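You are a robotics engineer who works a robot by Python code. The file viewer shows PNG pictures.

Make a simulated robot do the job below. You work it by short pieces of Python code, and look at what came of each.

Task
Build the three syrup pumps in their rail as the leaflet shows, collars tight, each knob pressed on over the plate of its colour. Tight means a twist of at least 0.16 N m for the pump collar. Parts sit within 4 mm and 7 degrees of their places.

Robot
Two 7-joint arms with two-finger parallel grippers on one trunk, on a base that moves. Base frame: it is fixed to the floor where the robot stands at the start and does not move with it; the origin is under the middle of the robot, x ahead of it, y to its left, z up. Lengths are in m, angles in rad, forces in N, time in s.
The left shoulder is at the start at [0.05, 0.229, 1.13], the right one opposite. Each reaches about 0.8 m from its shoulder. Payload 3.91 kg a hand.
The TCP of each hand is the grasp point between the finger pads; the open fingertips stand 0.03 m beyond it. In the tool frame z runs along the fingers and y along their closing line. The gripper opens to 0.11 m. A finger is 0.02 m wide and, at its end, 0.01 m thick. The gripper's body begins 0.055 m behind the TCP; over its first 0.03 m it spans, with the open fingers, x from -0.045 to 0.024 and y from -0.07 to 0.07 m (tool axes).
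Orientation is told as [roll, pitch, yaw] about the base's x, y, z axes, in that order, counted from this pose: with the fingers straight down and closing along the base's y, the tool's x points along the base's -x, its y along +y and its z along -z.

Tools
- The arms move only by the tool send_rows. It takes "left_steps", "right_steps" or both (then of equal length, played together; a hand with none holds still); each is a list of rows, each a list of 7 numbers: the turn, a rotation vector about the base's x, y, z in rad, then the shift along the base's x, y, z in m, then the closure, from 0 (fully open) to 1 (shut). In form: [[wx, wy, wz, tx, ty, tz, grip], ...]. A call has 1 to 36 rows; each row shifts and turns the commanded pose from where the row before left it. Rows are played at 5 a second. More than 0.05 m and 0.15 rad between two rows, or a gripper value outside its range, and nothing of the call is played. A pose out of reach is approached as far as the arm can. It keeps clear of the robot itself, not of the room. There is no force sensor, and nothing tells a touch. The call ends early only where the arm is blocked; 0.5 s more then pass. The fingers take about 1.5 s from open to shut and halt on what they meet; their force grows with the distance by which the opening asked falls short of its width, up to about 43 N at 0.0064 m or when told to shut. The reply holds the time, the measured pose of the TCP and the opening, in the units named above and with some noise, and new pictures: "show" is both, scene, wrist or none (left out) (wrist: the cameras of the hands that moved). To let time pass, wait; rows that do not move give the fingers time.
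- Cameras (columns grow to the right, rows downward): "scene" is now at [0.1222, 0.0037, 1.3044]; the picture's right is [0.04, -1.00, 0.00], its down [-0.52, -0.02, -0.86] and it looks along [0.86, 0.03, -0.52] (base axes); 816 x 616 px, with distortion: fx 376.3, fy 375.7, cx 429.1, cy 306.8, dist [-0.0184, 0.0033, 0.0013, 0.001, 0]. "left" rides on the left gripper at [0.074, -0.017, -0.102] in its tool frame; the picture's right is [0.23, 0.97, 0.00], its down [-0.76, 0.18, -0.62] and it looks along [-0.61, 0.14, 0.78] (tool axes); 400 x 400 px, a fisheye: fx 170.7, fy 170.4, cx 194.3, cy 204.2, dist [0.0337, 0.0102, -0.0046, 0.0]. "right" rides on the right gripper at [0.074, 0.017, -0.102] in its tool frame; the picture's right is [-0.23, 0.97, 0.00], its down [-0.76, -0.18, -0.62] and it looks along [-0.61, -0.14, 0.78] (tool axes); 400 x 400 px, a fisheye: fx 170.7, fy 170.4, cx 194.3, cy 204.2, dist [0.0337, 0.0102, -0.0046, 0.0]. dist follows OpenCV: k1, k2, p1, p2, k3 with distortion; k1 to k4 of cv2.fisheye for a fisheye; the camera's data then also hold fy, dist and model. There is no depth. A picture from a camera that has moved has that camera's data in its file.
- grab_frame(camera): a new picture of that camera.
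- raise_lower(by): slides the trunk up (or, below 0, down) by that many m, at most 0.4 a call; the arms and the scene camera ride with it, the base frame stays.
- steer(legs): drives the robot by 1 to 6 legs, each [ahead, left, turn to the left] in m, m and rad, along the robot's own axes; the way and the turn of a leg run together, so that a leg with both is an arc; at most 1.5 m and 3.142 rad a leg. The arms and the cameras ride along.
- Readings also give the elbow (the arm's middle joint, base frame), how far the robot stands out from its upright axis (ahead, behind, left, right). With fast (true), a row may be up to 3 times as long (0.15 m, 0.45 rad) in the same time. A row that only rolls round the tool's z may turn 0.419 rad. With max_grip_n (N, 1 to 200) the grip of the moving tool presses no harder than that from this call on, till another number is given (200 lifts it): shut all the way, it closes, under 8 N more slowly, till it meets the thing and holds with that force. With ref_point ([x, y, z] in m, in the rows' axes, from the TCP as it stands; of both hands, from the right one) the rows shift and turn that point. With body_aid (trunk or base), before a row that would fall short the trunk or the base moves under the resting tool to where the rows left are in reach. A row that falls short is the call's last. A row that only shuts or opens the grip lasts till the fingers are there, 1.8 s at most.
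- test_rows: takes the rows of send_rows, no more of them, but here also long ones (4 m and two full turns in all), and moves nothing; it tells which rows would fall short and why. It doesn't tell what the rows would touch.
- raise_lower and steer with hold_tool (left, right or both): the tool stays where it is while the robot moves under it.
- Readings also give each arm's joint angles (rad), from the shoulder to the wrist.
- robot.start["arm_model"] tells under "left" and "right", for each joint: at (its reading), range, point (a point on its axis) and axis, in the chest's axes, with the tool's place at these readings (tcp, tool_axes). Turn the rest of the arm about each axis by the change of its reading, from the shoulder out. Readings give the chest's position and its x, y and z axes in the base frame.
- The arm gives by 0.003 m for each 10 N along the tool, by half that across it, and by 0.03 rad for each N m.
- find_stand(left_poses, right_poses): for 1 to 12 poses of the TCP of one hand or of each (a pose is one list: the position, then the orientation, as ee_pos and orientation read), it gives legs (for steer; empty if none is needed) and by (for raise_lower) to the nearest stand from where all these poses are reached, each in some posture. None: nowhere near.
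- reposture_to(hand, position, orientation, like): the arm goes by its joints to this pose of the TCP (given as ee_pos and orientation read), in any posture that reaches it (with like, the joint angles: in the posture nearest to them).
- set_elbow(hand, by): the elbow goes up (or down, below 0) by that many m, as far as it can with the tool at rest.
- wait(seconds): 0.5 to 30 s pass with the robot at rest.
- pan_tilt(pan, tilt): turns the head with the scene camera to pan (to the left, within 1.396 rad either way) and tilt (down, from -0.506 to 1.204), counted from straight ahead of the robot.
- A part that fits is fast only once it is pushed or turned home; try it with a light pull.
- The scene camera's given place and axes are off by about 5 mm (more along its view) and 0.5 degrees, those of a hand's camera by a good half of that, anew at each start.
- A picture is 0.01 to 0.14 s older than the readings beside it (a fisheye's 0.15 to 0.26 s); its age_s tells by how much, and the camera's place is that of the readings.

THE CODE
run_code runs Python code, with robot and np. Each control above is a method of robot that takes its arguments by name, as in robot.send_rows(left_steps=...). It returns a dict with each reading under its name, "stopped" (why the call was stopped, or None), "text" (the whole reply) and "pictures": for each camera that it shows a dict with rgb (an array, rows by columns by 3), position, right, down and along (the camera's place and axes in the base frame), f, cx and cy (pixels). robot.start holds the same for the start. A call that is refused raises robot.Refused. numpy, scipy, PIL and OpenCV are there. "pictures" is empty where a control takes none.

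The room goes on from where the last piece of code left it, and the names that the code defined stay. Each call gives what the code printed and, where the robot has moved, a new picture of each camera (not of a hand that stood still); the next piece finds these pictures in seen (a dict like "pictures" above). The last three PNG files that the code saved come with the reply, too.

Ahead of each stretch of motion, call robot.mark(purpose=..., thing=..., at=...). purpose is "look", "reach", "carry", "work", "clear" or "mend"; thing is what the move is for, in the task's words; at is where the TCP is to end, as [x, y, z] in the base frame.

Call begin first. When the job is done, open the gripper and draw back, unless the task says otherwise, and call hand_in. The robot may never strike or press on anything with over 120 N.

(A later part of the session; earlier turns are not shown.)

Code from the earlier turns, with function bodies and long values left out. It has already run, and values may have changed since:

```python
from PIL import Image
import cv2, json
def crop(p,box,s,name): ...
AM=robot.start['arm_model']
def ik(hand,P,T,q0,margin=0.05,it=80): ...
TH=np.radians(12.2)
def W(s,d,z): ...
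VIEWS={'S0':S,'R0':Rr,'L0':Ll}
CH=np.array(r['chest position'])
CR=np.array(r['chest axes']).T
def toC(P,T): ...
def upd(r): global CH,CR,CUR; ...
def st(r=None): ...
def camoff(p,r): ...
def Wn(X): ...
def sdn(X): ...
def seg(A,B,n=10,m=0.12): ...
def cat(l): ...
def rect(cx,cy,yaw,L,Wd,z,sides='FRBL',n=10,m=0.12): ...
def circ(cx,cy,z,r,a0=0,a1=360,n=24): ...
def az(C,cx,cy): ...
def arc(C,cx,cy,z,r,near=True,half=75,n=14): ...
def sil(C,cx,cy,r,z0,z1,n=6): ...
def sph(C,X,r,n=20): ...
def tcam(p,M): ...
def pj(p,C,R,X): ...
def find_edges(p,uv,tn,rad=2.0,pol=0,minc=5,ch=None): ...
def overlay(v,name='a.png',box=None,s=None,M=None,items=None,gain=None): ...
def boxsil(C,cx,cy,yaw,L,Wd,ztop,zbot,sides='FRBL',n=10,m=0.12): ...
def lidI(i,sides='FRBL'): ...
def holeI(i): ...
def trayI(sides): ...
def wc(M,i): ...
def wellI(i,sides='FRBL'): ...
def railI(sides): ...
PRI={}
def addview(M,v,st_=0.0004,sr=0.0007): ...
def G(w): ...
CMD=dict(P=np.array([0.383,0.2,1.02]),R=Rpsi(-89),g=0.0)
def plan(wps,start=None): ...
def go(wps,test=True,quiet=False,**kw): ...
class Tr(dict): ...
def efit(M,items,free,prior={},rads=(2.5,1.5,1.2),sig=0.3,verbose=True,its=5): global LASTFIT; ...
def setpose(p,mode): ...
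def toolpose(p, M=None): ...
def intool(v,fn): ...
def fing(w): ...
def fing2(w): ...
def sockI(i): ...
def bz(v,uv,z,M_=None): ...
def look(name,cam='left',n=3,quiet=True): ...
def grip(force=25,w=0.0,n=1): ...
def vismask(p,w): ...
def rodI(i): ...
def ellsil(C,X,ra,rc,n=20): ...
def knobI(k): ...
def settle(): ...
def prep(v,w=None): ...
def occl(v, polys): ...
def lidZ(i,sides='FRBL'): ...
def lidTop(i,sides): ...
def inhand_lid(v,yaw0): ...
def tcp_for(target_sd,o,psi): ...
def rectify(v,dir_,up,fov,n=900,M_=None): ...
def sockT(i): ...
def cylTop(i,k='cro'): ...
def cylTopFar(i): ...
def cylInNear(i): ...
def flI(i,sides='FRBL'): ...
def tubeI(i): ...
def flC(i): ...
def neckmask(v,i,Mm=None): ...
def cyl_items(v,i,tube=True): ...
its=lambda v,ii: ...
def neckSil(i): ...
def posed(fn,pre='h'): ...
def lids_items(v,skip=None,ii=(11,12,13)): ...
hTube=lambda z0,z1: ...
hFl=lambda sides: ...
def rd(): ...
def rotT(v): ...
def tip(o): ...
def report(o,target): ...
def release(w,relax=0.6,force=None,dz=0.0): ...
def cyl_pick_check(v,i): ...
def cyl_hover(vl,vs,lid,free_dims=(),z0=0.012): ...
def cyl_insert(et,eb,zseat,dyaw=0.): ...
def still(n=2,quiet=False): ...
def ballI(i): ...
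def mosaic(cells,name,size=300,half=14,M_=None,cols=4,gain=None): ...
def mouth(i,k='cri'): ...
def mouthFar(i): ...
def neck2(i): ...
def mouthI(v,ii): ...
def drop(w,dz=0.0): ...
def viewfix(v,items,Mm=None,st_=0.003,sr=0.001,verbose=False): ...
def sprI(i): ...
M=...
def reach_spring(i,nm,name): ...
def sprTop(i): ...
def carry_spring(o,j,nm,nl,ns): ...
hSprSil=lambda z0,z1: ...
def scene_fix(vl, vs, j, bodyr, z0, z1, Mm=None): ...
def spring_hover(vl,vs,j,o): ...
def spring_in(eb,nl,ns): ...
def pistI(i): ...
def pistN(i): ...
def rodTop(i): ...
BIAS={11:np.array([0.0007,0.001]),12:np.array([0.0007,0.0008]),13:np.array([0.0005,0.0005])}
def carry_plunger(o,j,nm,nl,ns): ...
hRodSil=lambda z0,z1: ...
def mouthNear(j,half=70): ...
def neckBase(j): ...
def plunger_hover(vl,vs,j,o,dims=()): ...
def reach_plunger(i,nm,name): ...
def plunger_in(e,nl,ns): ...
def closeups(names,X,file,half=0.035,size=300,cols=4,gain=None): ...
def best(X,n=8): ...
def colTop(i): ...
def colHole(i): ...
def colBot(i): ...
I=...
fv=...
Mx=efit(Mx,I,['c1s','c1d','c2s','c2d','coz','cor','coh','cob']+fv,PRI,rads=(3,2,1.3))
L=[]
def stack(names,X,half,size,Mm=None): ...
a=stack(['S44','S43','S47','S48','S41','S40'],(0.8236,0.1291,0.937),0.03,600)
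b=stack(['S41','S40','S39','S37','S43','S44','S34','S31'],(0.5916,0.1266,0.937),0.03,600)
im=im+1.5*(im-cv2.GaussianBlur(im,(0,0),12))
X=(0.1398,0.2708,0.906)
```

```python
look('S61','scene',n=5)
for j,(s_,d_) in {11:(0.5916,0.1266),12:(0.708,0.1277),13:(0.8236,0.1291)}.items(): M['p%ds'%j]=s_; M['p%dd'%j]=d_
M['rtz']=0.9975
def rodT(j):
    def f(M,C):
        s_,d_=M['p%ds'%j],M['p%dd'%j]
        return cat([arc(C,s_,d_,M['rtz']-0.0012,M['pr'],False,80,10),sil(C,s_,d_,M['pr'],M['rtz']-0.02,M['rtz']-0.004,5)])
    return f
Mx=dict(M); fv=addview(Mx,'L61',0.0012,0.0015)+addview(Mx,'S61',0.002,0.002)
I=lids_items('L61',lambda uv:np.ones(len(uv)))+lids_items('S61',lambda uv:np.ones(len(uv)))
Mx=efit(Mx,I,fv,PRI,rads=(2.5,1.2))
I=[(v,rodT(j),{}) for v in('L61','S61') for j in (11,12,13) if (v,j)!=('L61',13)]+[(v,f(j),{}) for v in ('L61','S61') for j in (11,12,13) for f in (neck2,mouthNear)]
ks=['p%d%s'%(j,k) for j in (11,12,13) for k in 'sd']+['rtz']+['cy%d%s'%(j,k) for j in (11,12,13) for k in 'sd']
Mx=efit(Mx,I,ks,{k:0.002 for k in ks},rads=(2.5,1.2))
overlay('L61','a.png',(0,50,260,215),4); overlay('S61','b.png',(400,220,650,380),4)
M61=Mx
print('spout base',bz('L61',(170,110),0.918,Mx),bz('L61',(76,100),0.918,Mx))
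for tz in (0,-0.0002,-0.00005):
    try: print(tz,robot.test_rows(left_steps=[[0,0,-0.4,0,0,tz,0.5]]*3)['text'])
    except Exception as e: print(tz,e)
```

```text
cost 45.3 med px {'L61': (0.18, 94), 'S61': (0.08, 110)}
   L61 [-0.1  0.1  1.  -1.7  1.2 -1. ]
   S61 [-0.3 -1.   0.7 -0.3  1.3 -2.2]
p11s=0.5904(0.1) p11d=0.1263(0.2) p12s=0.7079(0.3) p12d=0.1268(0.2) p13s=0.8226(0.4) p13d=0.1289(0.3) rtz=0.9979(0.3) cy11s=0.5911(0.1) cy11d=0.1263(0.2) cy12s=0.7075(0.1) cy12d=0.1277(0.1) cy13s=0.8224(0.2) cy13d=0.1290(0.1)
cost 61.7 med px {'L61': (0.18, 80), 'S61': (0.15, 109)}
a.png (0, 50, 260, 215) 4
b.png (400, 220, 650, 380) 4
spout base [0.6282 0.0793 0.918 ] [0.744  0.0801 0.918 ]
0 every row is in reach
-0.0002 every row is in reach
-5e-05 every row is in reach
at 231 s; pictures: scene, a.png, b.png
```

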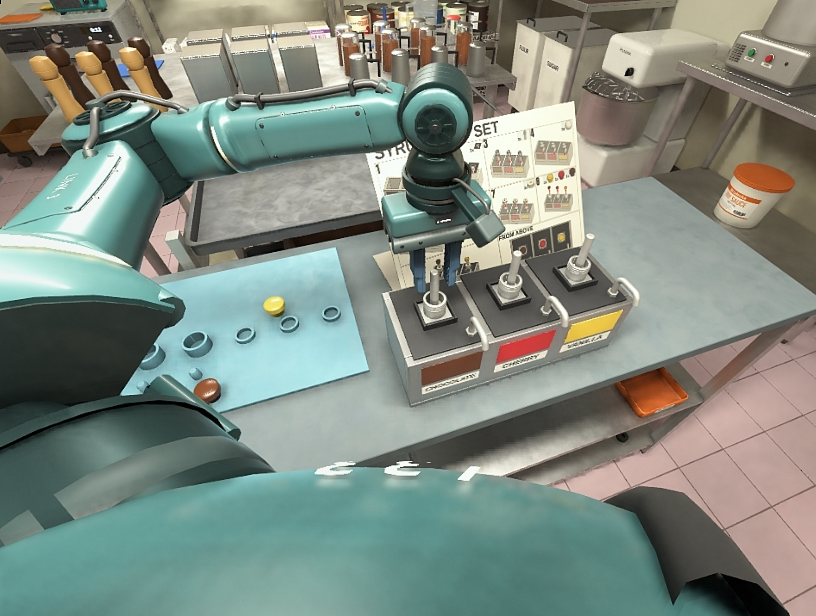

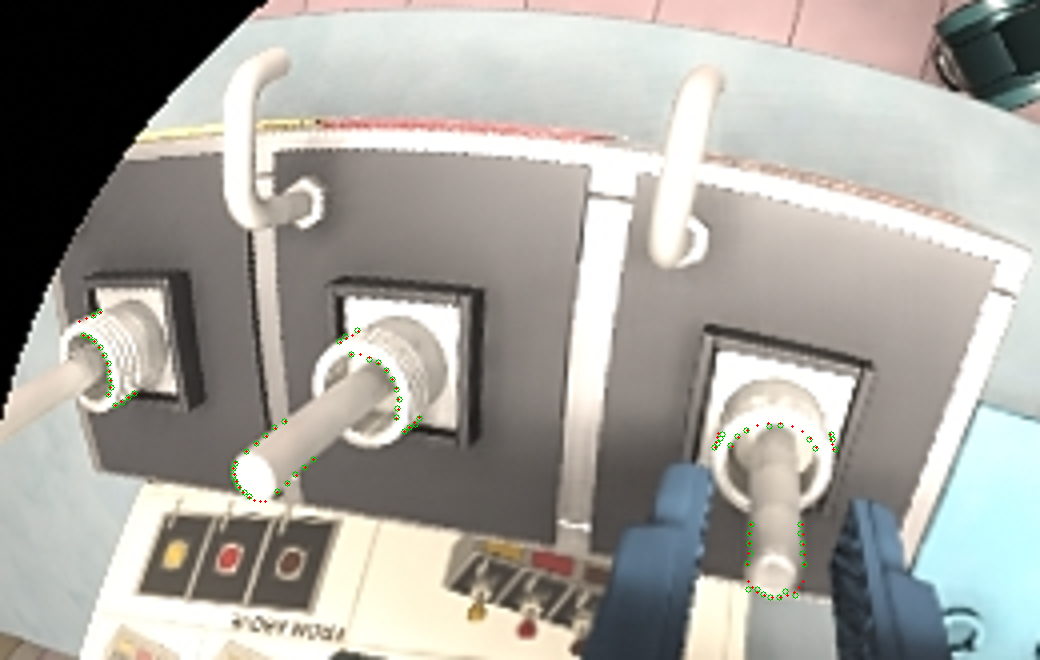

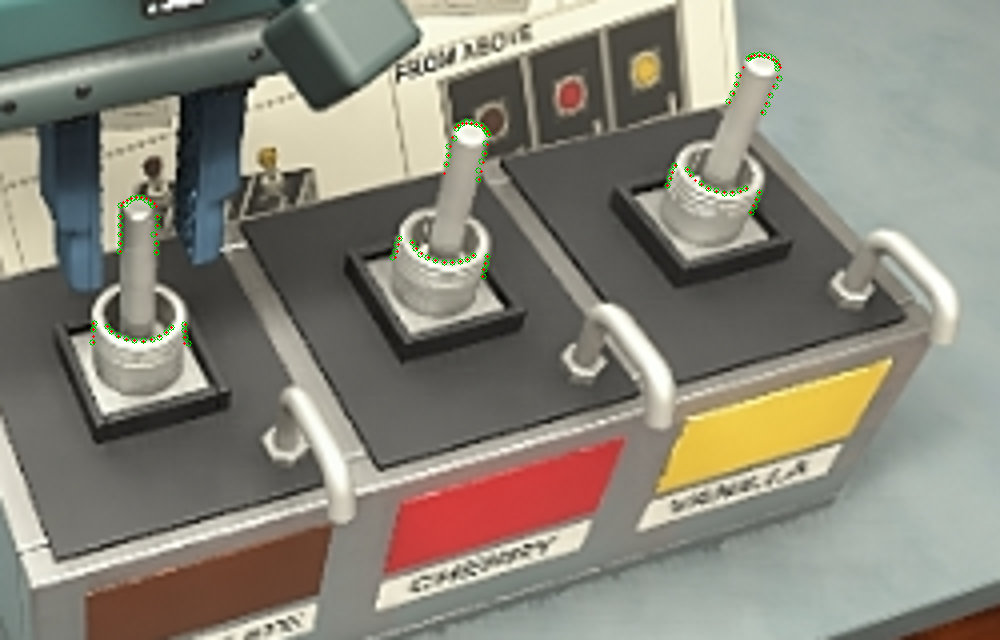

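```python
print([k for k in CUR.keys()])
print(CH,CR.round(3), AM['left']['range'])
def simq(wps,start=None,q0=None):
    rows,poses=plan(wps,start); q=np.array(CUR['left_joints'] if q0 is None else q0); Q=[]
    for P,R,g in poses:
        q,e=ik('left',*toC(W(*P),R),q); Q.append(np.r_[q,e])
    return rows,np.array(Q)
try:
  for i in (2,1,3):
    for psi in (-50,1,55):
        t=(M['c%ds'%i],M['c%dd'%i]); P=CMD['P']
        wps=[dict(P=(P[0],P[1],1.05),v=0.025,b=0.012),dict(P=(0.47,0.15,1.03),w=0.04,b=0.05),dict(P=(t[0],t[1],0.90),psi=psi,w=0.058,b=0.03),dict(P=(t[0],t[1],0.833),v=0.018)]
        rows,Q=simq(wps); print(i,psi,len(rows),Q[-1].round(2),robot.test_rows(left_steps=rows[:36])['text'][:150])
except Exception as e: print(e)
```

```text
['stopped', 'text', 't', 'left_ee_pos', 'left_orientation', 'left_width', 'left_joint angles', 'left_elbow', 'right_ee_pos', 'right_orientation', 'right_width', 'right_joint angles', 'right_elbow', "left joints allow a turn about the tool's z of", 'trunk travel left (down, up)', 'robot x, y, heading', 'stands out', 'chest position', 'chest axes', 'head pan, tilt', 'pictures']
[ 0.1921 -0.1598  1.1785] [[ 0.793  0.61   0.   ]
 [-0.61   0.793  0.   ]
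 [ 0.     0.     1.   ]] [[-1.15192, 2.96706], [-0.40143, 2.56563], [-2.56563, 2.56563], [0.03491, 2.51327], [-2.86234, 2.86234], [-2.00713, 2.00713], [-3.00197, 3.00197]]
'left_joints'
at 231 s; pictures: none, as the robot has not moved
```

```python
def simq(wps,start=None,q0=None):
    rows,poses=plan(wps,start); q=np.array(CUR['left_joint angles'] if q0 is None else q0); Q=[]
    for P,R,g in poses:
        q,e=ik('left',*toC(W(*P),R),q); Q.append(np.r_[q,e])
    return rows,np.array(Q)
print(CUR["left joints allow a turn about the tool's z of"])
for i in (2,1,3):
    for psi in (-50,1,55):
        t=(M['c%ds'%i],M['c%dd'%i]); P=CMD['P']
        wps=[dict(P=(P[0],P[1],1.05),v=0.025,b=0.012),dict(P=(0.47,0.15,1.03),w=0.04,b=0.05),dict(P=(t[0],t[1],0.90),psi=psi,w=0.058,b=0.03),dict(P=(t[0],t[1],0.833),v=0.018)]
        rows,Q=simq(wps); print(i,psi,len(rows),Q[-1].round(2),robot.test_rows(left_steps=rows[:36])['text'][:200])
for v in ['L38','L42','L46','L58','L14']: print(v,np.round(VIEWS[v]['read']['left_joint angles'],2),VIEWS[v]['cmd']['P'], np.degrees(VIEWS[v]['read']['left_orientation'][2]-TH))
```

```text
[4.887, -1.047]
2 -50 18 [ 1.24  2.21 -2.04  2.14  1.31 -0.84 -0.03  0.  ] every row is in reach
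2 1 18 [ 1.25  2.22 -2.05  2.14  1.31 -0.85  0.86  0.  ] every row is in reach
2 55 18 [ 1.27  2.22 -2.05  2.14  1.3  -0.87  1.8   0.  ] every row is in reach
1 -50 20 [ 1.37  2.39 -2.1   1.99  1.42 -0.9  -0.39  0.  ] every row is in reach
1 1 20 [ 1.38  2.39 -2.1   1.99  1.42 -0.91  0.5   0.  ] every row is in reach
1 55 20 [ 1.39  2.4  -2.1   1.99  1.42 -0.92  1.44  0.  ] every row is in reach
3 -50 22 [ 1.4   1.79 -2.1   1.04  2.01 -1.   -0.89  0.  ] every row is in reach
3 1 22 [ 1.38  1.79 -2.09  1.04  2.01 -1.   -0.    0.  ] every row is in reach
3 55 22 [ 1.37  1.79 -2.09  1.04  2.02 -1.    0.94  0.  ] every row is in reach
L38 [ 1.16  2.14 -1.73  2.13  1.49 -1.02  0.88] [0.2167 0.2115 0.878 ] 0.806141949469688
L42 [ 1.49  2.34 -1.89  2.    1.46 -1.21  0.56] [0.141  0.2103 0.878 ] 0.806141949469688
L46 [ 1.54  2.43 -1.9   1.83  1.5  -1.23  0.29] [0.0653 0.2092 0.878 ] 0.806141949469688
L58 [ 1.28  1.84 -1.69  1.94  1.49 -1.17  1.  ] [0.2924 0.2726 0.883 ] 0.7488461699566057
L14 [ 1.01  1.69 -1.62  1.18  1.9  -1.04 -1.26] [0.1556 0.3951 0.8392] -87.37206272116401
at 231 s; pictures: scene
```

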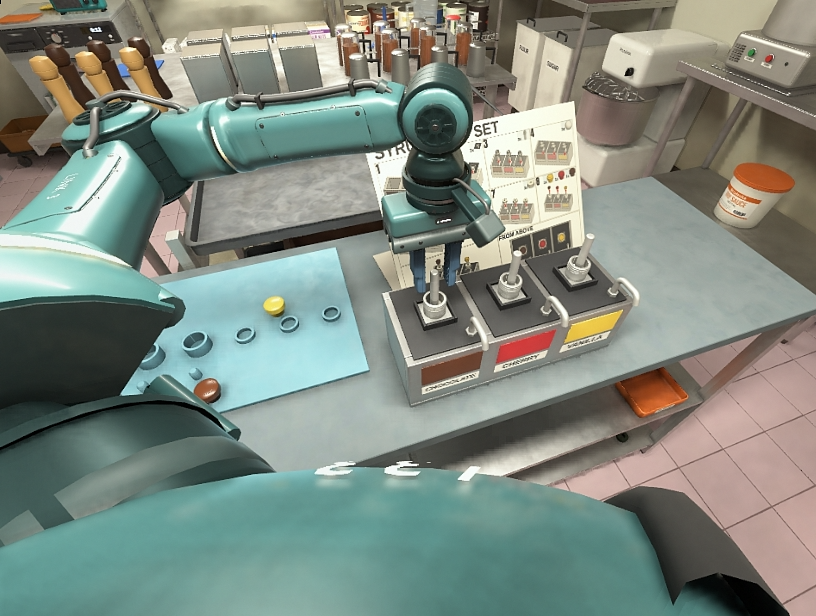

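```python
M.update(cor=0.0232,coh=0.0063,coz=0.816,cob=0.7963)
def colFit(name,i,file='a.png'):
    I=[(name,colTop(i),{}),(name,colHole(i),{})]
    Mx=efit(M,I,['c%ds'%i,'c%dd'%i],{},rads=(4,2,1.2))
    Mx=efit(Mx,I+[(name,colBot(i),{})],['c%ds'%i,'c%dd'%i,'coz'],{'coz':0.0007},rads=(1.5,1.2))
    P_,R_=toolpose(VIEWS[name]); X=np.array([Mx['c%ds'%i],Mx['c%dd'%i],Mx['coz']]); o=R_.T@(X-P_); print('in tool mm',(o*1e3).round(1),'collar-tcp',((X-P_)*1e3).round(1))
    overlay(name,file,(130,110,260,220),7); return X-P_,o
def reach_collar(i,nm,name,psi=55,via=(0.47,0.15,1.03)):
    t=np.array([M['c%ds'%i],M['c%dd'%i]])+[0.0007,0.0005]
    robot.mark(purpose='reach',thing=nm,at=W(t[0],t[1],0.831).tolist())
    P=CMD['P'].copy(); p0=np.degrees(CUR['left_orientation'][2]-TH)
    go([dict(P=(P[0],P[1],1.05),v=0.025,b=0.012),dict(P=via,w=0.045,psi=p0+(psi-p0)*0.3,b=0.05),dict(P=(t[0],t[1],0.905),psi=psi,w=0.058,b=0.03),dict(P=(t[0],t[1],0.852),v=0.018)])
    still(); look(name); prep(name)
    return colFit(name,i)
e,o=reach_collar(2,'collar 1','L62')
```

```text
rows 17 cmd [0.1771 0.1628 0.852 ] err mm [ 0.6 -0.4 -1.9]
t 234.4 stop None tcp [0.1777 0.1624 0.8501] rp [-0.003 -0.001] psi 55.01 w 0.058 q [ 1.32  2.3  -1.99  2.18  1.34 -0.98  1.75] elb [ 0.01 -0.03  1.21] chest [ 0.1932 -0.1603  1.1718]
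after rest: err mm [ 0.4 -0.2 -1.9] rp [-0.003, -0.001]
L62 given-read mm [-1.8 -1.  -1.7] mrad [-0.6 -2.5  0.2]
c2s=0.1776(0.1) c2d=0.1616(0.1)
cost 10.8 med px {'L62': (0.23, 37)}
c2s=0.1769(0.1) c2d=0.1619(0.1) coz=0.8147(0.2)
cost 11.0 med px {'L62': (0.15, 47)}
in tool mm [-0.1  1.  35.4] collar-tcp [ -0.7  -0.6 -35.4]
a.png (130, 110, 260, 220) 7
at 235 s; pictures: scene, left, a.png
```

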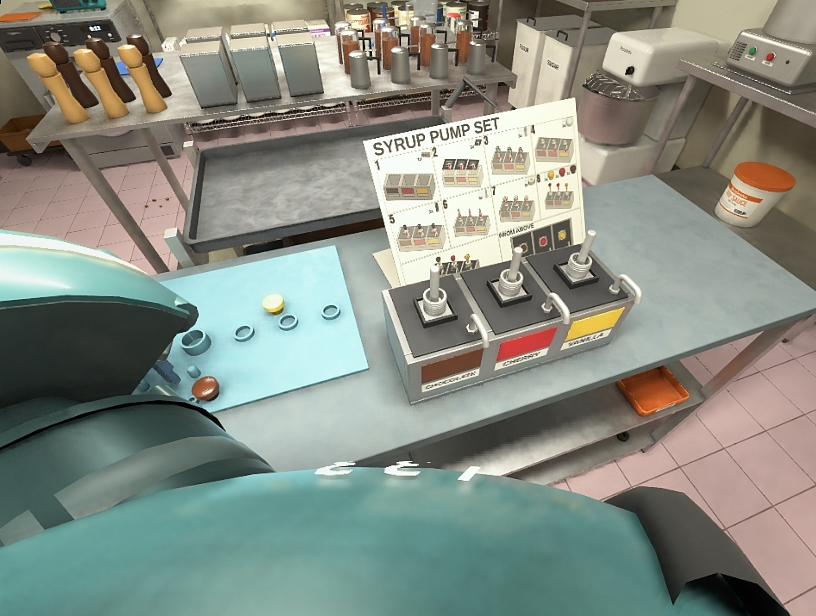

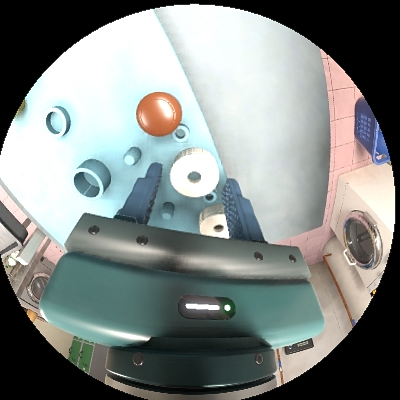

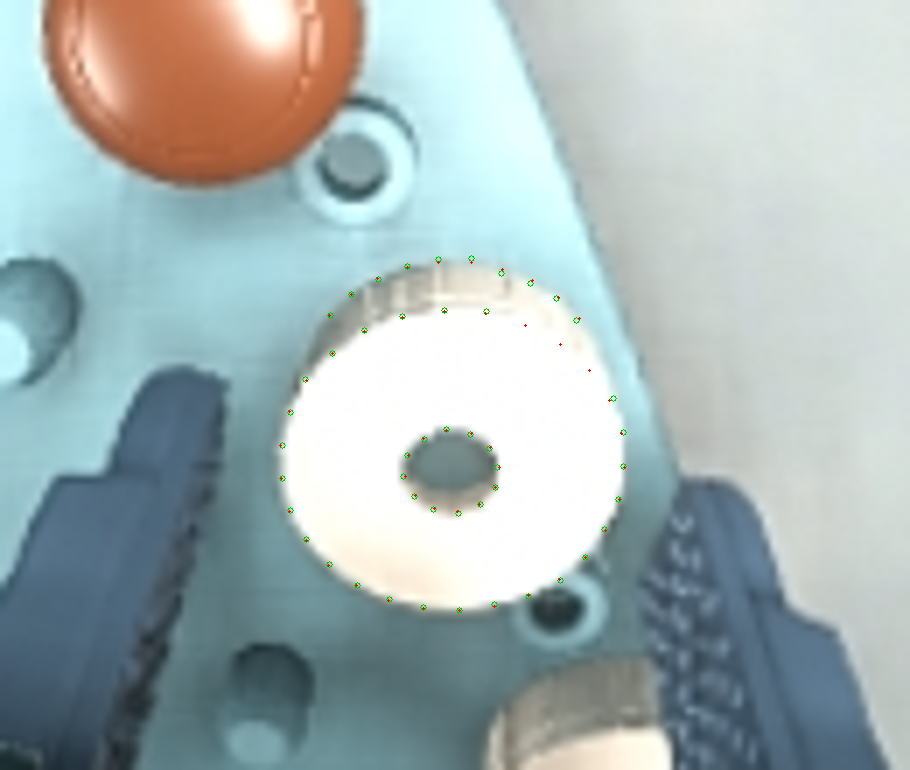

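```python
def colH(fn): return lambda M,C: fn(M,C)
def _cTop(M,C): return circ(0,0,0,M['cor'],0,360,28)
def _cHole(M,C): return circ(0,0,0,M['coh'],0,360,12)
def _cBot(M,C): return arc(C,0,0,-M['coH'],M['cor'],True,55,10)
def _cSil(M,C): return sil(C,0,0,M['cor'],-M['coH']+0.003,-0.003,4)
M['coH']=0.019
hTop,hHole,hBot,hSil=[posed(f) for f in (_cTop,_cHole,_cBot,_cSil)]
def col_in_hand(v,oz=0.015,file='a.png',Mm=None,tilt=0.01):
    Mx=dict(M if Mm is None else Mm); P,R=toolpose(VIEWS[v],Mx); X=P+R@np.array([0,0,oz]); Mx.update(hs=X[0],hd=X[1],hz=X[2],ha=0.,hb=0.)
    I=[(v,hTop,{}),(v,hHole,{}),(v,hBot,{})]
    Mx=efit(Mx,I,['hs','hd','hz','ha','hb'],{'hz':0.001,'ha':tilt,'hb':tilt},rads=(2.5,1.5,1.2))
    o=R.T@(np.array([Mx['hs'],Mx['hd'],Mx['hz']])-P); print('top centre in tool mm',(o*1e3).round(1),'tilt',round(Mx['ha'],3),round(Mx['hb'],3))
    if file: overlay(v,file,(140,125,250,220),8)
    return o,Mx
def take_collar(e,name,F=10):
    Pn=CMD['P']+np.r_[e[:2],e[2]+0.015]
    go([dict(P=Pn+[0,0,0.014],v=0.008,b=0.003),dict(P=Pn,w=0.054,v=0.01)])
    r=grip(F); look(name); prep(name)
    return col_in_hand(name)
o,Mh=take_collar(e,'L63')
```

```text
rows 3 cmd [0.1765 0.1621 0.8316] err mm [-0.5 -1.2 -1.1]
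t 236.0 stop None tcp [0.176  0.1609 0.8305] rp [-0.001 -0.002] psi 54.89 w 0.0538 q [ 1.33  2.26 -2.07  2.15  1.29 -0.92  1.78] elb [ 0.01 -0.01  1.21] chest [ 0.1932 -0.1603  1.1718]
t 236.9 stop None tcp [0.1759 0.1611 0.8304] rp [-0.001 -0.002] psi 54.95 w 0.0443 q [ 1.33  2.26 -2.07  2.15  1.3  -0.92  1.78] elb [ 0.01 -0.01  1.21] chest [ 0.1932 -0.1603  1.1718]
L63 given-read mm [-1.2  0.8 -1. ] mrad [-0.4 -0.   0.1]
hs=0.1757(0.2) hd=0.1613(0.1) hz=0.8154(0.3) ha=0.0003(7.7) hb=0.0058(5.9)
cost 8.2 med px {'L63': (0.15, 35)}
top centre in tool mm [-0.3 -0.  15. ] tilt 0.0 0.006
a.png (140, 125, 250, 220) 8
at 237 s; pictures: scene, left, a.png
```

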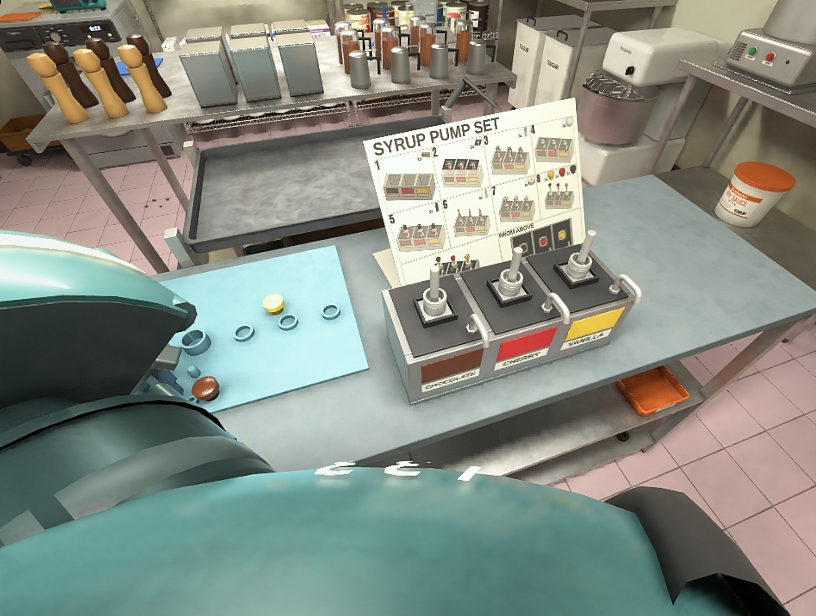

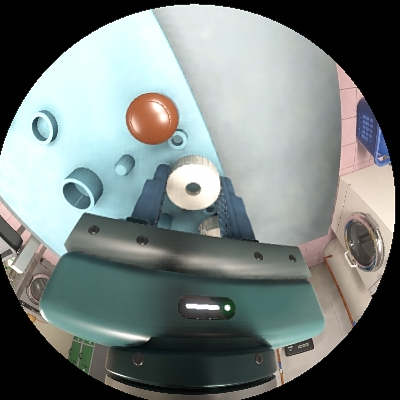

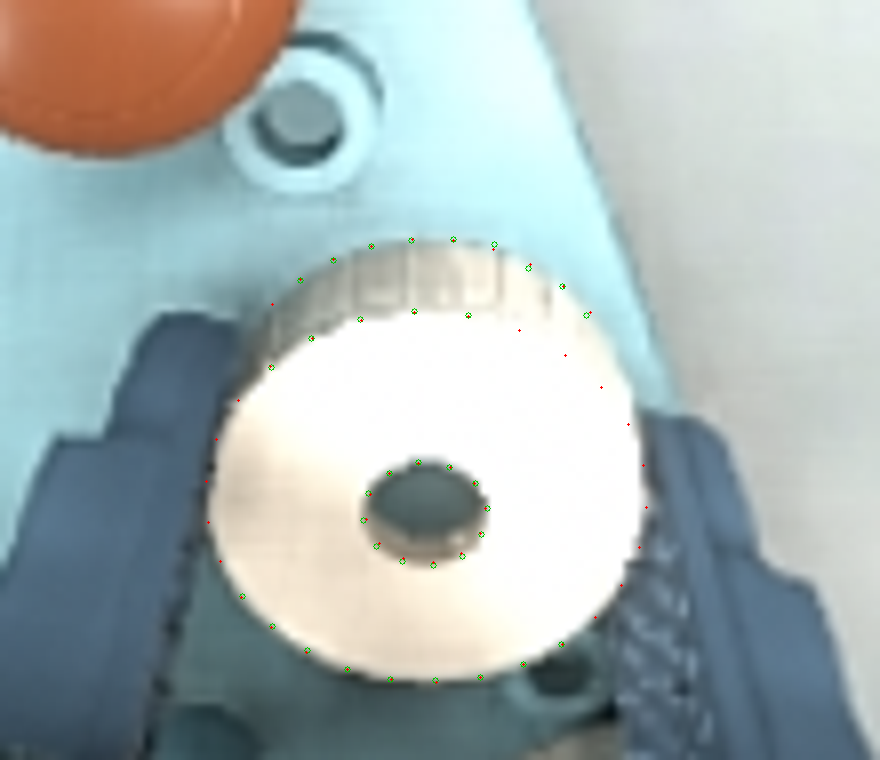

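```python
for j in (11,12,13):
    for k in 'sd': M['p%d%s'%(j,k)]=M['cy%d%s'%(j,k)]+M61['p%d%s'%(j,k)]-M61['cy%d%s'%(j,k)]
M['rtz']=0.998
def collar_wps(o,j,psi):
    t=tcp_for((M['cy%ds'%j],M['cy%dd'%j]),(o[0],0),psi)+BIAS[j]; P=CMD['P'].copy()
    return t,[dict(P=(P[0],P[1],0.93),b=0.04),dict(P=(0.50,0.135,1.058),psi=min(psi,45),b=0.05),dict(P=(t[0],t[1],1.058),psi=psi,b=0.012),dict(P=(t[0],t[1],1.008+o[2]),v=0.011)]
def carry_collar(o,j,nm,nl,ns,psi):
    t,wps=collar_wps(o,j,psi); rows,Q=simq(wps); print('max q7',Q[:,6].max().round(2),'end',Q[-1].round(2)); assert Q[:,6].max()<2.9
    robot.mark(purpose='carry',thing=nm,at=W(t[0],t[1],0.955+o[2]).tolist())
    go(wps); still(); look(nl,n=5); look(ns,'scene',n=4); prep(nl)
carry_collar(o,13,'collar 1','L64','S64',55)
crop(VIEWS['L64'],(140,110,250,220),8,'a.png'); crop(VIEWS['S64'],(540,190,650,310),8,'b.png')
```

```text
max q7 2.8 end [ 1.5   0.18 -1.26  1.01  1.35 -1.78  2.63  0.  ]
rows 24 cmd [0.8243 0.1294 1.023 ] err mm [ 0.1 -0.6 -0. ]
t 242.2 stop None tcp [0.8244 0.1288 1.023 ] rp [-0.003  0.   ] psi 54.61 w 0.0443 q [ 1.57  0.2  -1.4   1.01  1.48 -1.71  2.63] elb [0.53 0.14 1.17] chest [ 0.191  -0.1589  1.1702]
after rest: err mm [ 0.2 -0.5  0.5] rp [-0.003, 0.0]
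L64 given-read mm [-1.9  0.9 -0.2] mrad [ 0.3  0.3 -0.6]
at 243 s; pictures: scene, left, a.png, b.png
```

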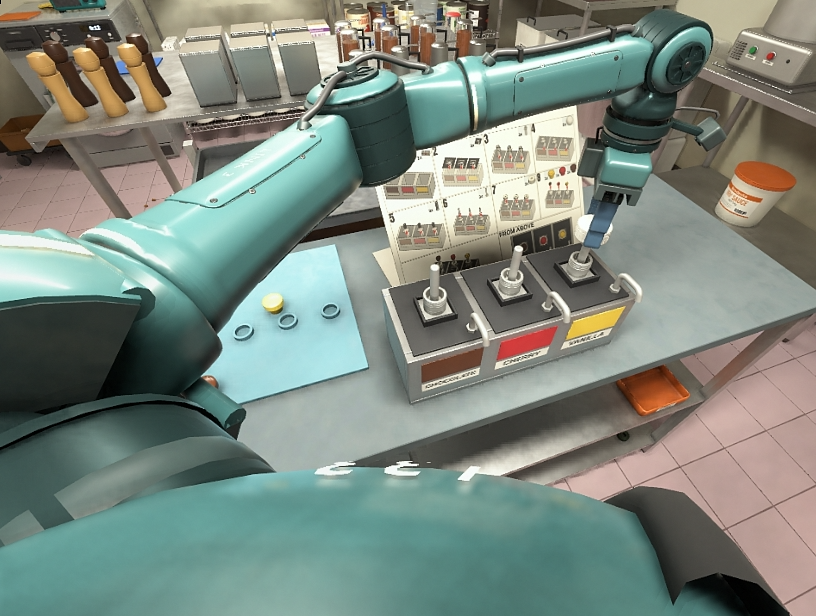

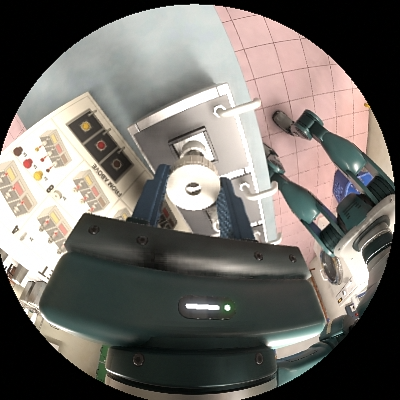

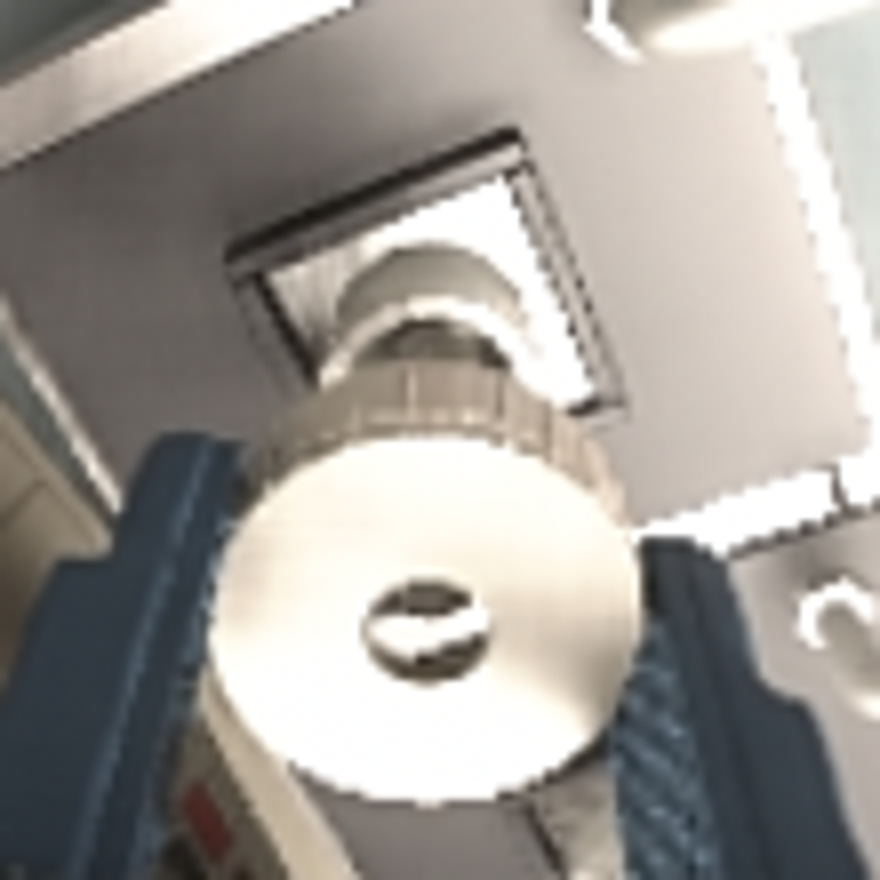

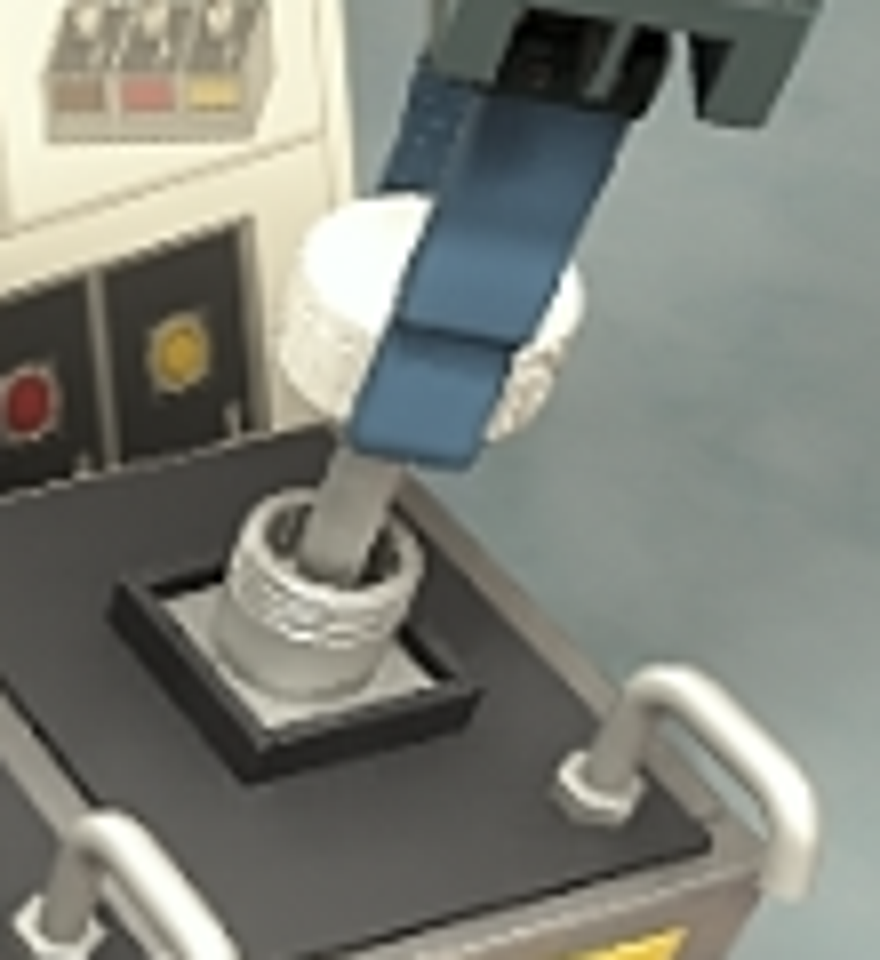

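```python
def fingers3d(v,w,Mm=None):
    P,R=toolpose(VIEWS[v],Mm); out=[]
    for sg in (-1,1):
        out.append(np.array([P+R@[x,sg*(w/2+y),z] for x in (-0.0105,0.0105) for y,z in ((0,0.031),(0.011,0.031),(0,-0.055),(0.024,-0.055),(0.018,0.01))]))
    out.append(np.array([P+R@[x,y,z] for x in (-0.045,0.024) for y in (-0.07,0.07) for z in (-0.055,-0.2)]))
    out.append(np.array([P+R@[0.08+x,-0.017+y,-0.11+z] for x in (-0.025,0.025) for y in (-0.025,0.025) for z in (-0.025,0.025)]))
    return out
def collar_hover(vl,vs,j,o,tilt=0.01,show=True):
    Mx=dict(M); P,R=toolpose(VIEWS[vl]); w=VIEWS[vl]['w']
    body=np.r_[circ(P[0],P[1],P[2]-o[2],0.0235)[0],circ(P[0],P[1],P[2]-o[2]-0.0195,0.0235)[0]]; F=fingers3d(vl,w)
    ml=occl(vl,[body]); ms=occl(vs,[body]+F); mf=occl(vs,F)
    fv=addview(Mx,vl,0.0012,0.0015)+addview(Mx,vs,0.002,0.002); fl=['l%d%s'%(i,k) for k in 'sd' for i in (11,12,13)]
    I0=lids_items(vl,ml)+lids_items(vs,ms)
    Mx=efit(Mx,I0,fv+fl,dict(PRI,**{k:0.0004 for k in fl}),rads=(2.5,1.2),verbose=False)
    print('lids',[round(Mx[k],4) for k in fl],'view',(np.array([Mx[vl+'_%d'%i] for i in range(6)])*1e3).round(1))
    ks=['cy%ds'%j,'cy%dd'%j]
    I1=[(vl,mouthNear(j),{'mask':ml}),(vl,neckBase(j),{'mask':ml}),(vs,neck2(j),{'mask':ms}),(vs,mouthNear(j),{'mask':ms})]
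    Mx=efit(Mx,I1,ks,{k:0.0005 for k in ks},rads=(1.5,1.2))
    P,R=toolpose(VIEWS[vl],Mx); X=P+R@np.array(o); Mx.update(hs=X[0],hd=X[1],hz=X[2],ha=0.,hb=0.)
    hTopFar=posed(lambda M,C: arc(C,0,0,0,M['cor'],False,90,14))
    I=[(vl,hTop,{}),(vl,hHole,{}),(vl,hBot,{}),(vs,hTopFar,{'mask':mf}),(vs,hSil,{'mask':mf}),(vs,hBot,{'mask':mf})]
    Mx=efit(Mx,I,['hs','hd','hz','ha','hb'],{'hz':0.0007,'ha':tilt,'hb':tilt},rads=(2,1.5,1.2))
    top=np.array([Mx['hs'],Mx['hd'],Mx['hz']]); L=np.array([Mx[k] for k in ks]); rod=L+[M['p%d%s'%(j,k)]-M['cy%d%s'%(j,k)] for k in 'sd']
    print('top in tool',((R.T@(top-P))*1e3).round(1),'axis-top',((L-top[:2])*1e3).round(1),'rod-top',((rod-top[:2])*1e3).round(1),'top z',top[2].round(4),'tcp(vision)',P.round(4))
    if show:
        Mx['p%ds'%j],Mx['p%dd'%j]=rod
        c=pj(VIEWS[vs],*tcam(VIEWS[vs],Mx),top[None])[0].astype(int).tolist()
        overlay(vl,'a.png',(150,125,240,215),10,Mx,I+I1+[(vl,lambda M,C:circ(rod[0],rod[1],M['rtz'],0.0048,0,360,16),{})]); overlay(vs,'b.png',(c[0]-40,c[1]-25,c[0]+35,c[1]+65),11,Mx,I+I1)
    return Mx,L-top[:2],rod-top[:2]
Mh,ea,er=collar_hover('L64','S64',13,o)
```

```text
lids [np.float64(0.5921), np.float64(0.7084), np.float64(0.8239), np.float64(0.1263), np.float64(0.1285), np.float64(0.1302)] view [-0.4  0.4 -0.5  0.1  0.4  0.5]
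cy13s=0.8233(0.1) cy13d=0.1296(0.2)
cost 18.1 med px {'L64': (0.31, 14), 'S64': (0.29, 18)}
hs=0.8238(0.1) hd=0.1294(0.1) hz=1.0081(0.2) ha=-0.0008(7.0) hb=-0.0027(5.7)
cost 12.6 med px {'L64': (0.15, 38), 'S64': (0.16, 10)}
top in tool [-0.4  0.1 14.9] axis-top [-0.5  0.2] rod-top [-0.3  0.1] top z 1.0081 tcp(vision) [0.8241 0.1292 1.0231]
a.png (150, 125, 240, 215) 10
b.png (555, 198, 630, 288) 11
at 243 s; pictures: a.png, b.png
```

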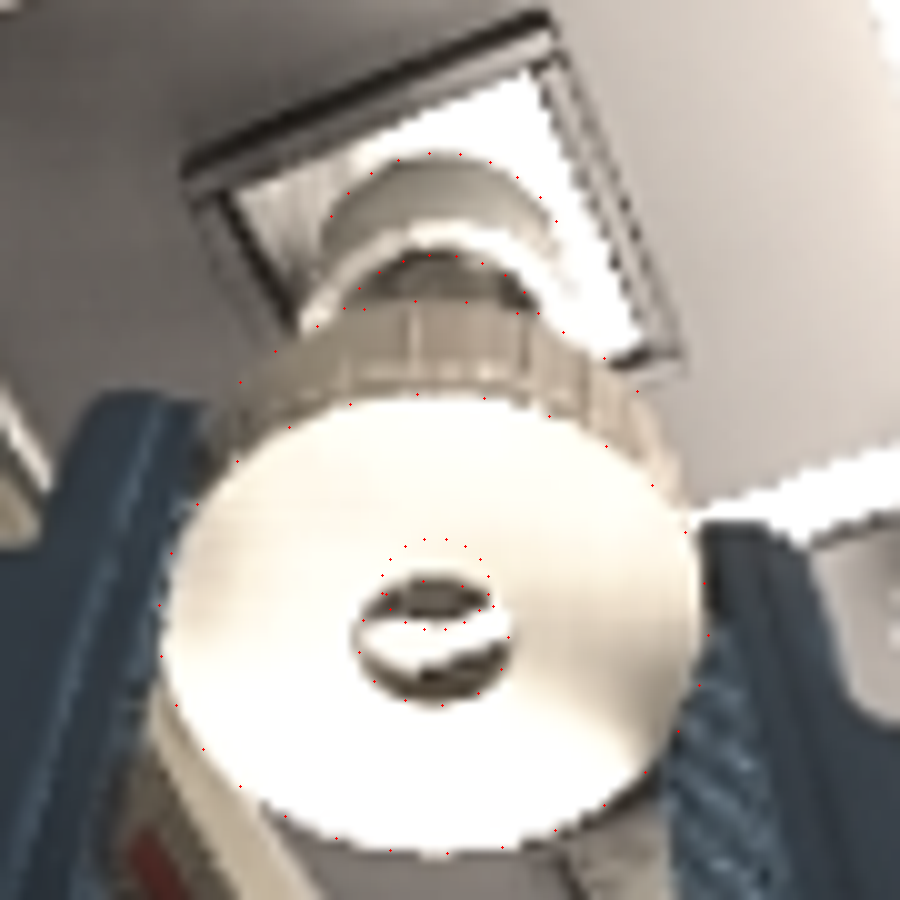

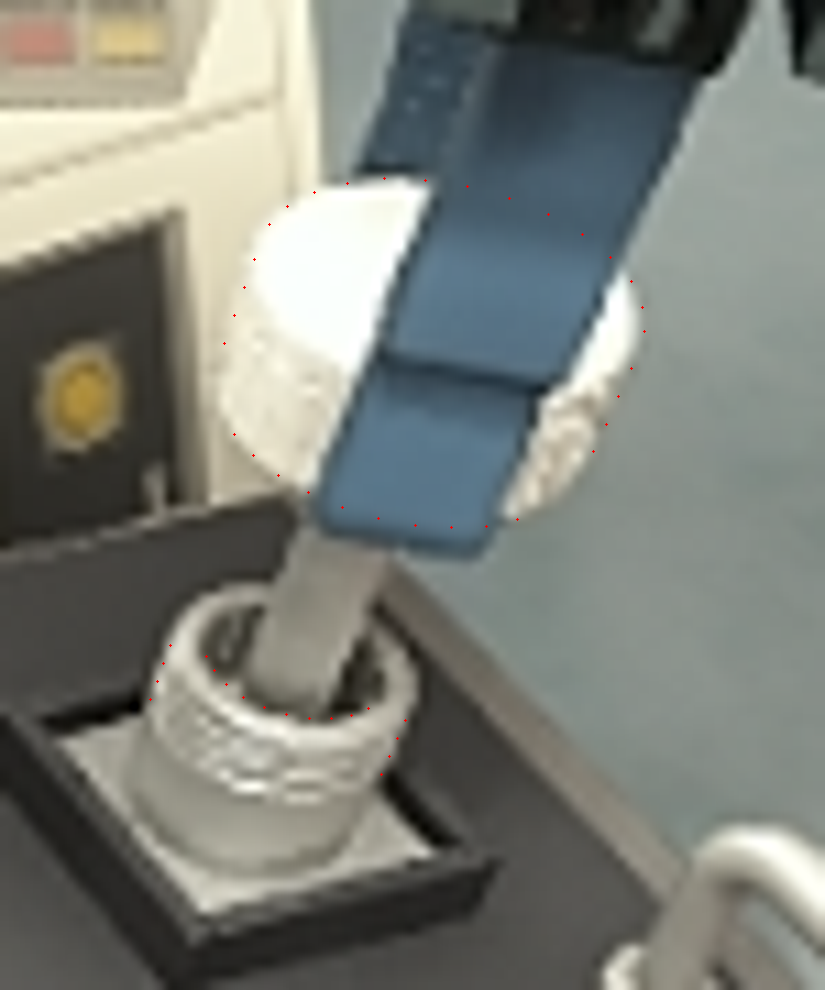

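```python
Pn=CMD['P']+[-0.0004,0.0001,0]
go([dict(P=Pn+[0,0,-0.002],v=0.003,b=0.001),dict(P=Pn+[0,0,-0.014],v=0.004,b=0.003),dict(P=(Pn[0],Pn[1],0.998),v=0.007)])
look('L65'); prep('L65'); crop(VIEWS['L65'],(140,110,250,220),8,'a.png')
o2,_=col_in_hand('L65',o[2],None)
```

```text
rows 6 cmd [0.8239 0.1295 0.998 ] err mm [-0.7 -1.8  1.4]
t 246.5 stop None tcp [0.8233 0.1277 0.9994] rp [-0.003  0.002] psi 54.61 w 0.0443 q [ 1.5   0.2  -1.4   1.03  1.43 -1.66  2.64] elb [0.52 0.14 1.16] chest [ 0.1931 -0.1594  1.1812]
L65 given-read mm [-1.4 -0.6  0.2] mrad [-1.  -2.  -3.1]
hs=0.8230(0.2) hd=0.1278(0.1) hz=0.9847(0.4) ha=-0.0025(7.3) hb=-0.0074(5.9)
cost 15.9 med px {'L65': (0.19, 36)}
top centre in tool mm [-0.3  0.2 14.7] tilt -0.002 -0.007
at 246 s; pictures: scene, left, a.png
```

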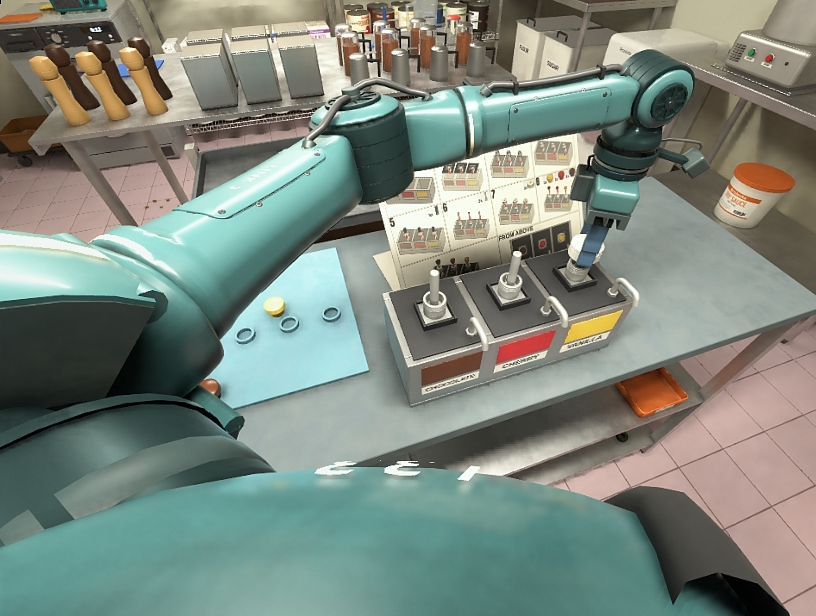

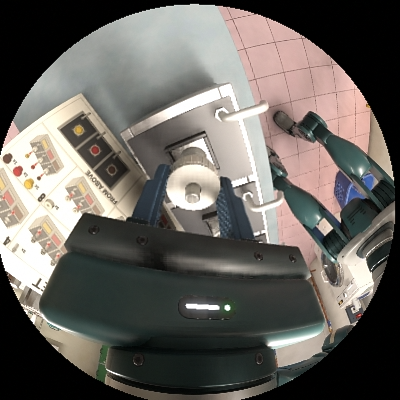

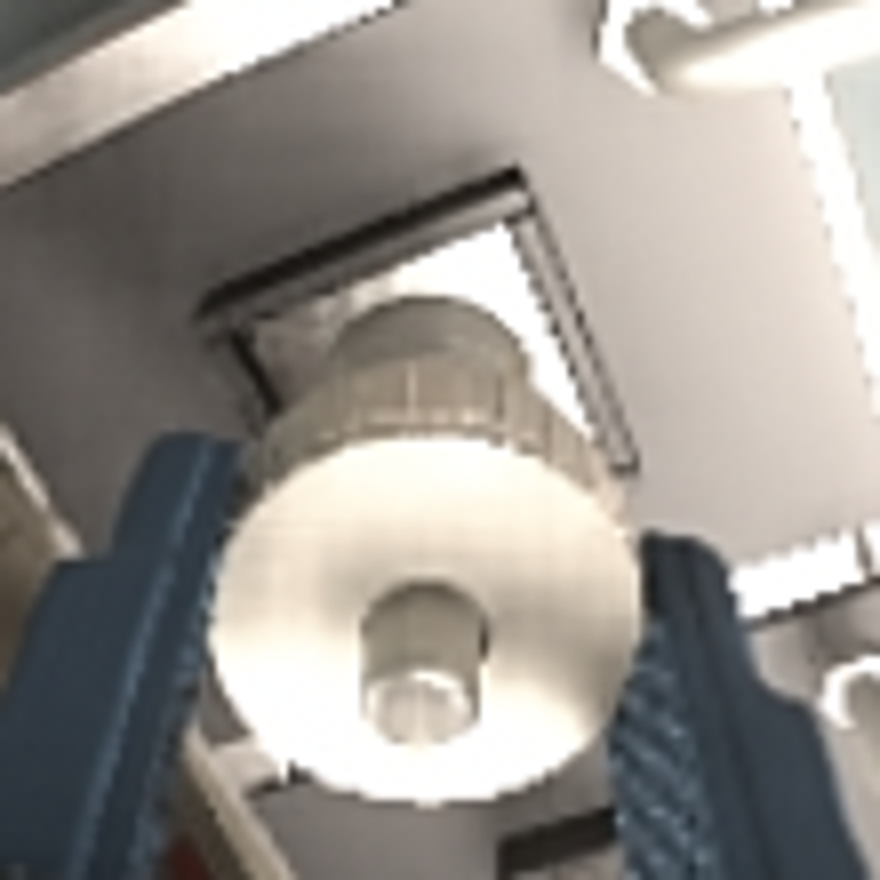

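```python
still(1); look('L65',n=5); look('S65','scene',n=4); prep('L65')
Mh,ea,er=collar_hover('L65','S65',13,o)
```

```text
after rest: err mm [-0.7 -0.9 -0.7] rp [-0.001, 0.0]
L65 given-read mm [-1.3  0.3 -0.1] mrad [ 2.2  1.4 -0.8]
lids [np.float64(0.592), np.float64(0.7084), np.float64(0.824), np.float64(0.1262), np.float64(0.1285), np.float64(0.1304)] view [ 0.2 -0.3 -0.   0.2 -0.2  0.3]
cy13s=0.8234(0.1) cy13d=0.1300(0.2)
cost 2.2 med px {'L65': (0.08, 9), 'S65': (0.34, 4)}
hs=0.8231(0.1) hd=0.1285(0.1) hz=0.9824(0.2) ha=-0.0043(6.9) hb=-0.0034(5.5)
cost 17.1 med px {'L65': (0.18, 37), 'S65': (0.14, 10)}
top in tool [-0.4  0.2 14.9] axis-top [0.3 1.5] rod-top [0.5 1.5] top z 0.9824 tcp(vision) [0.8235 0.1284 0.9973]
a.png (150, 125, 240, 215) 10
b.png (546, 220, 621, 310) 11
at 247 s; pictures: scene, a.png, b.png
```

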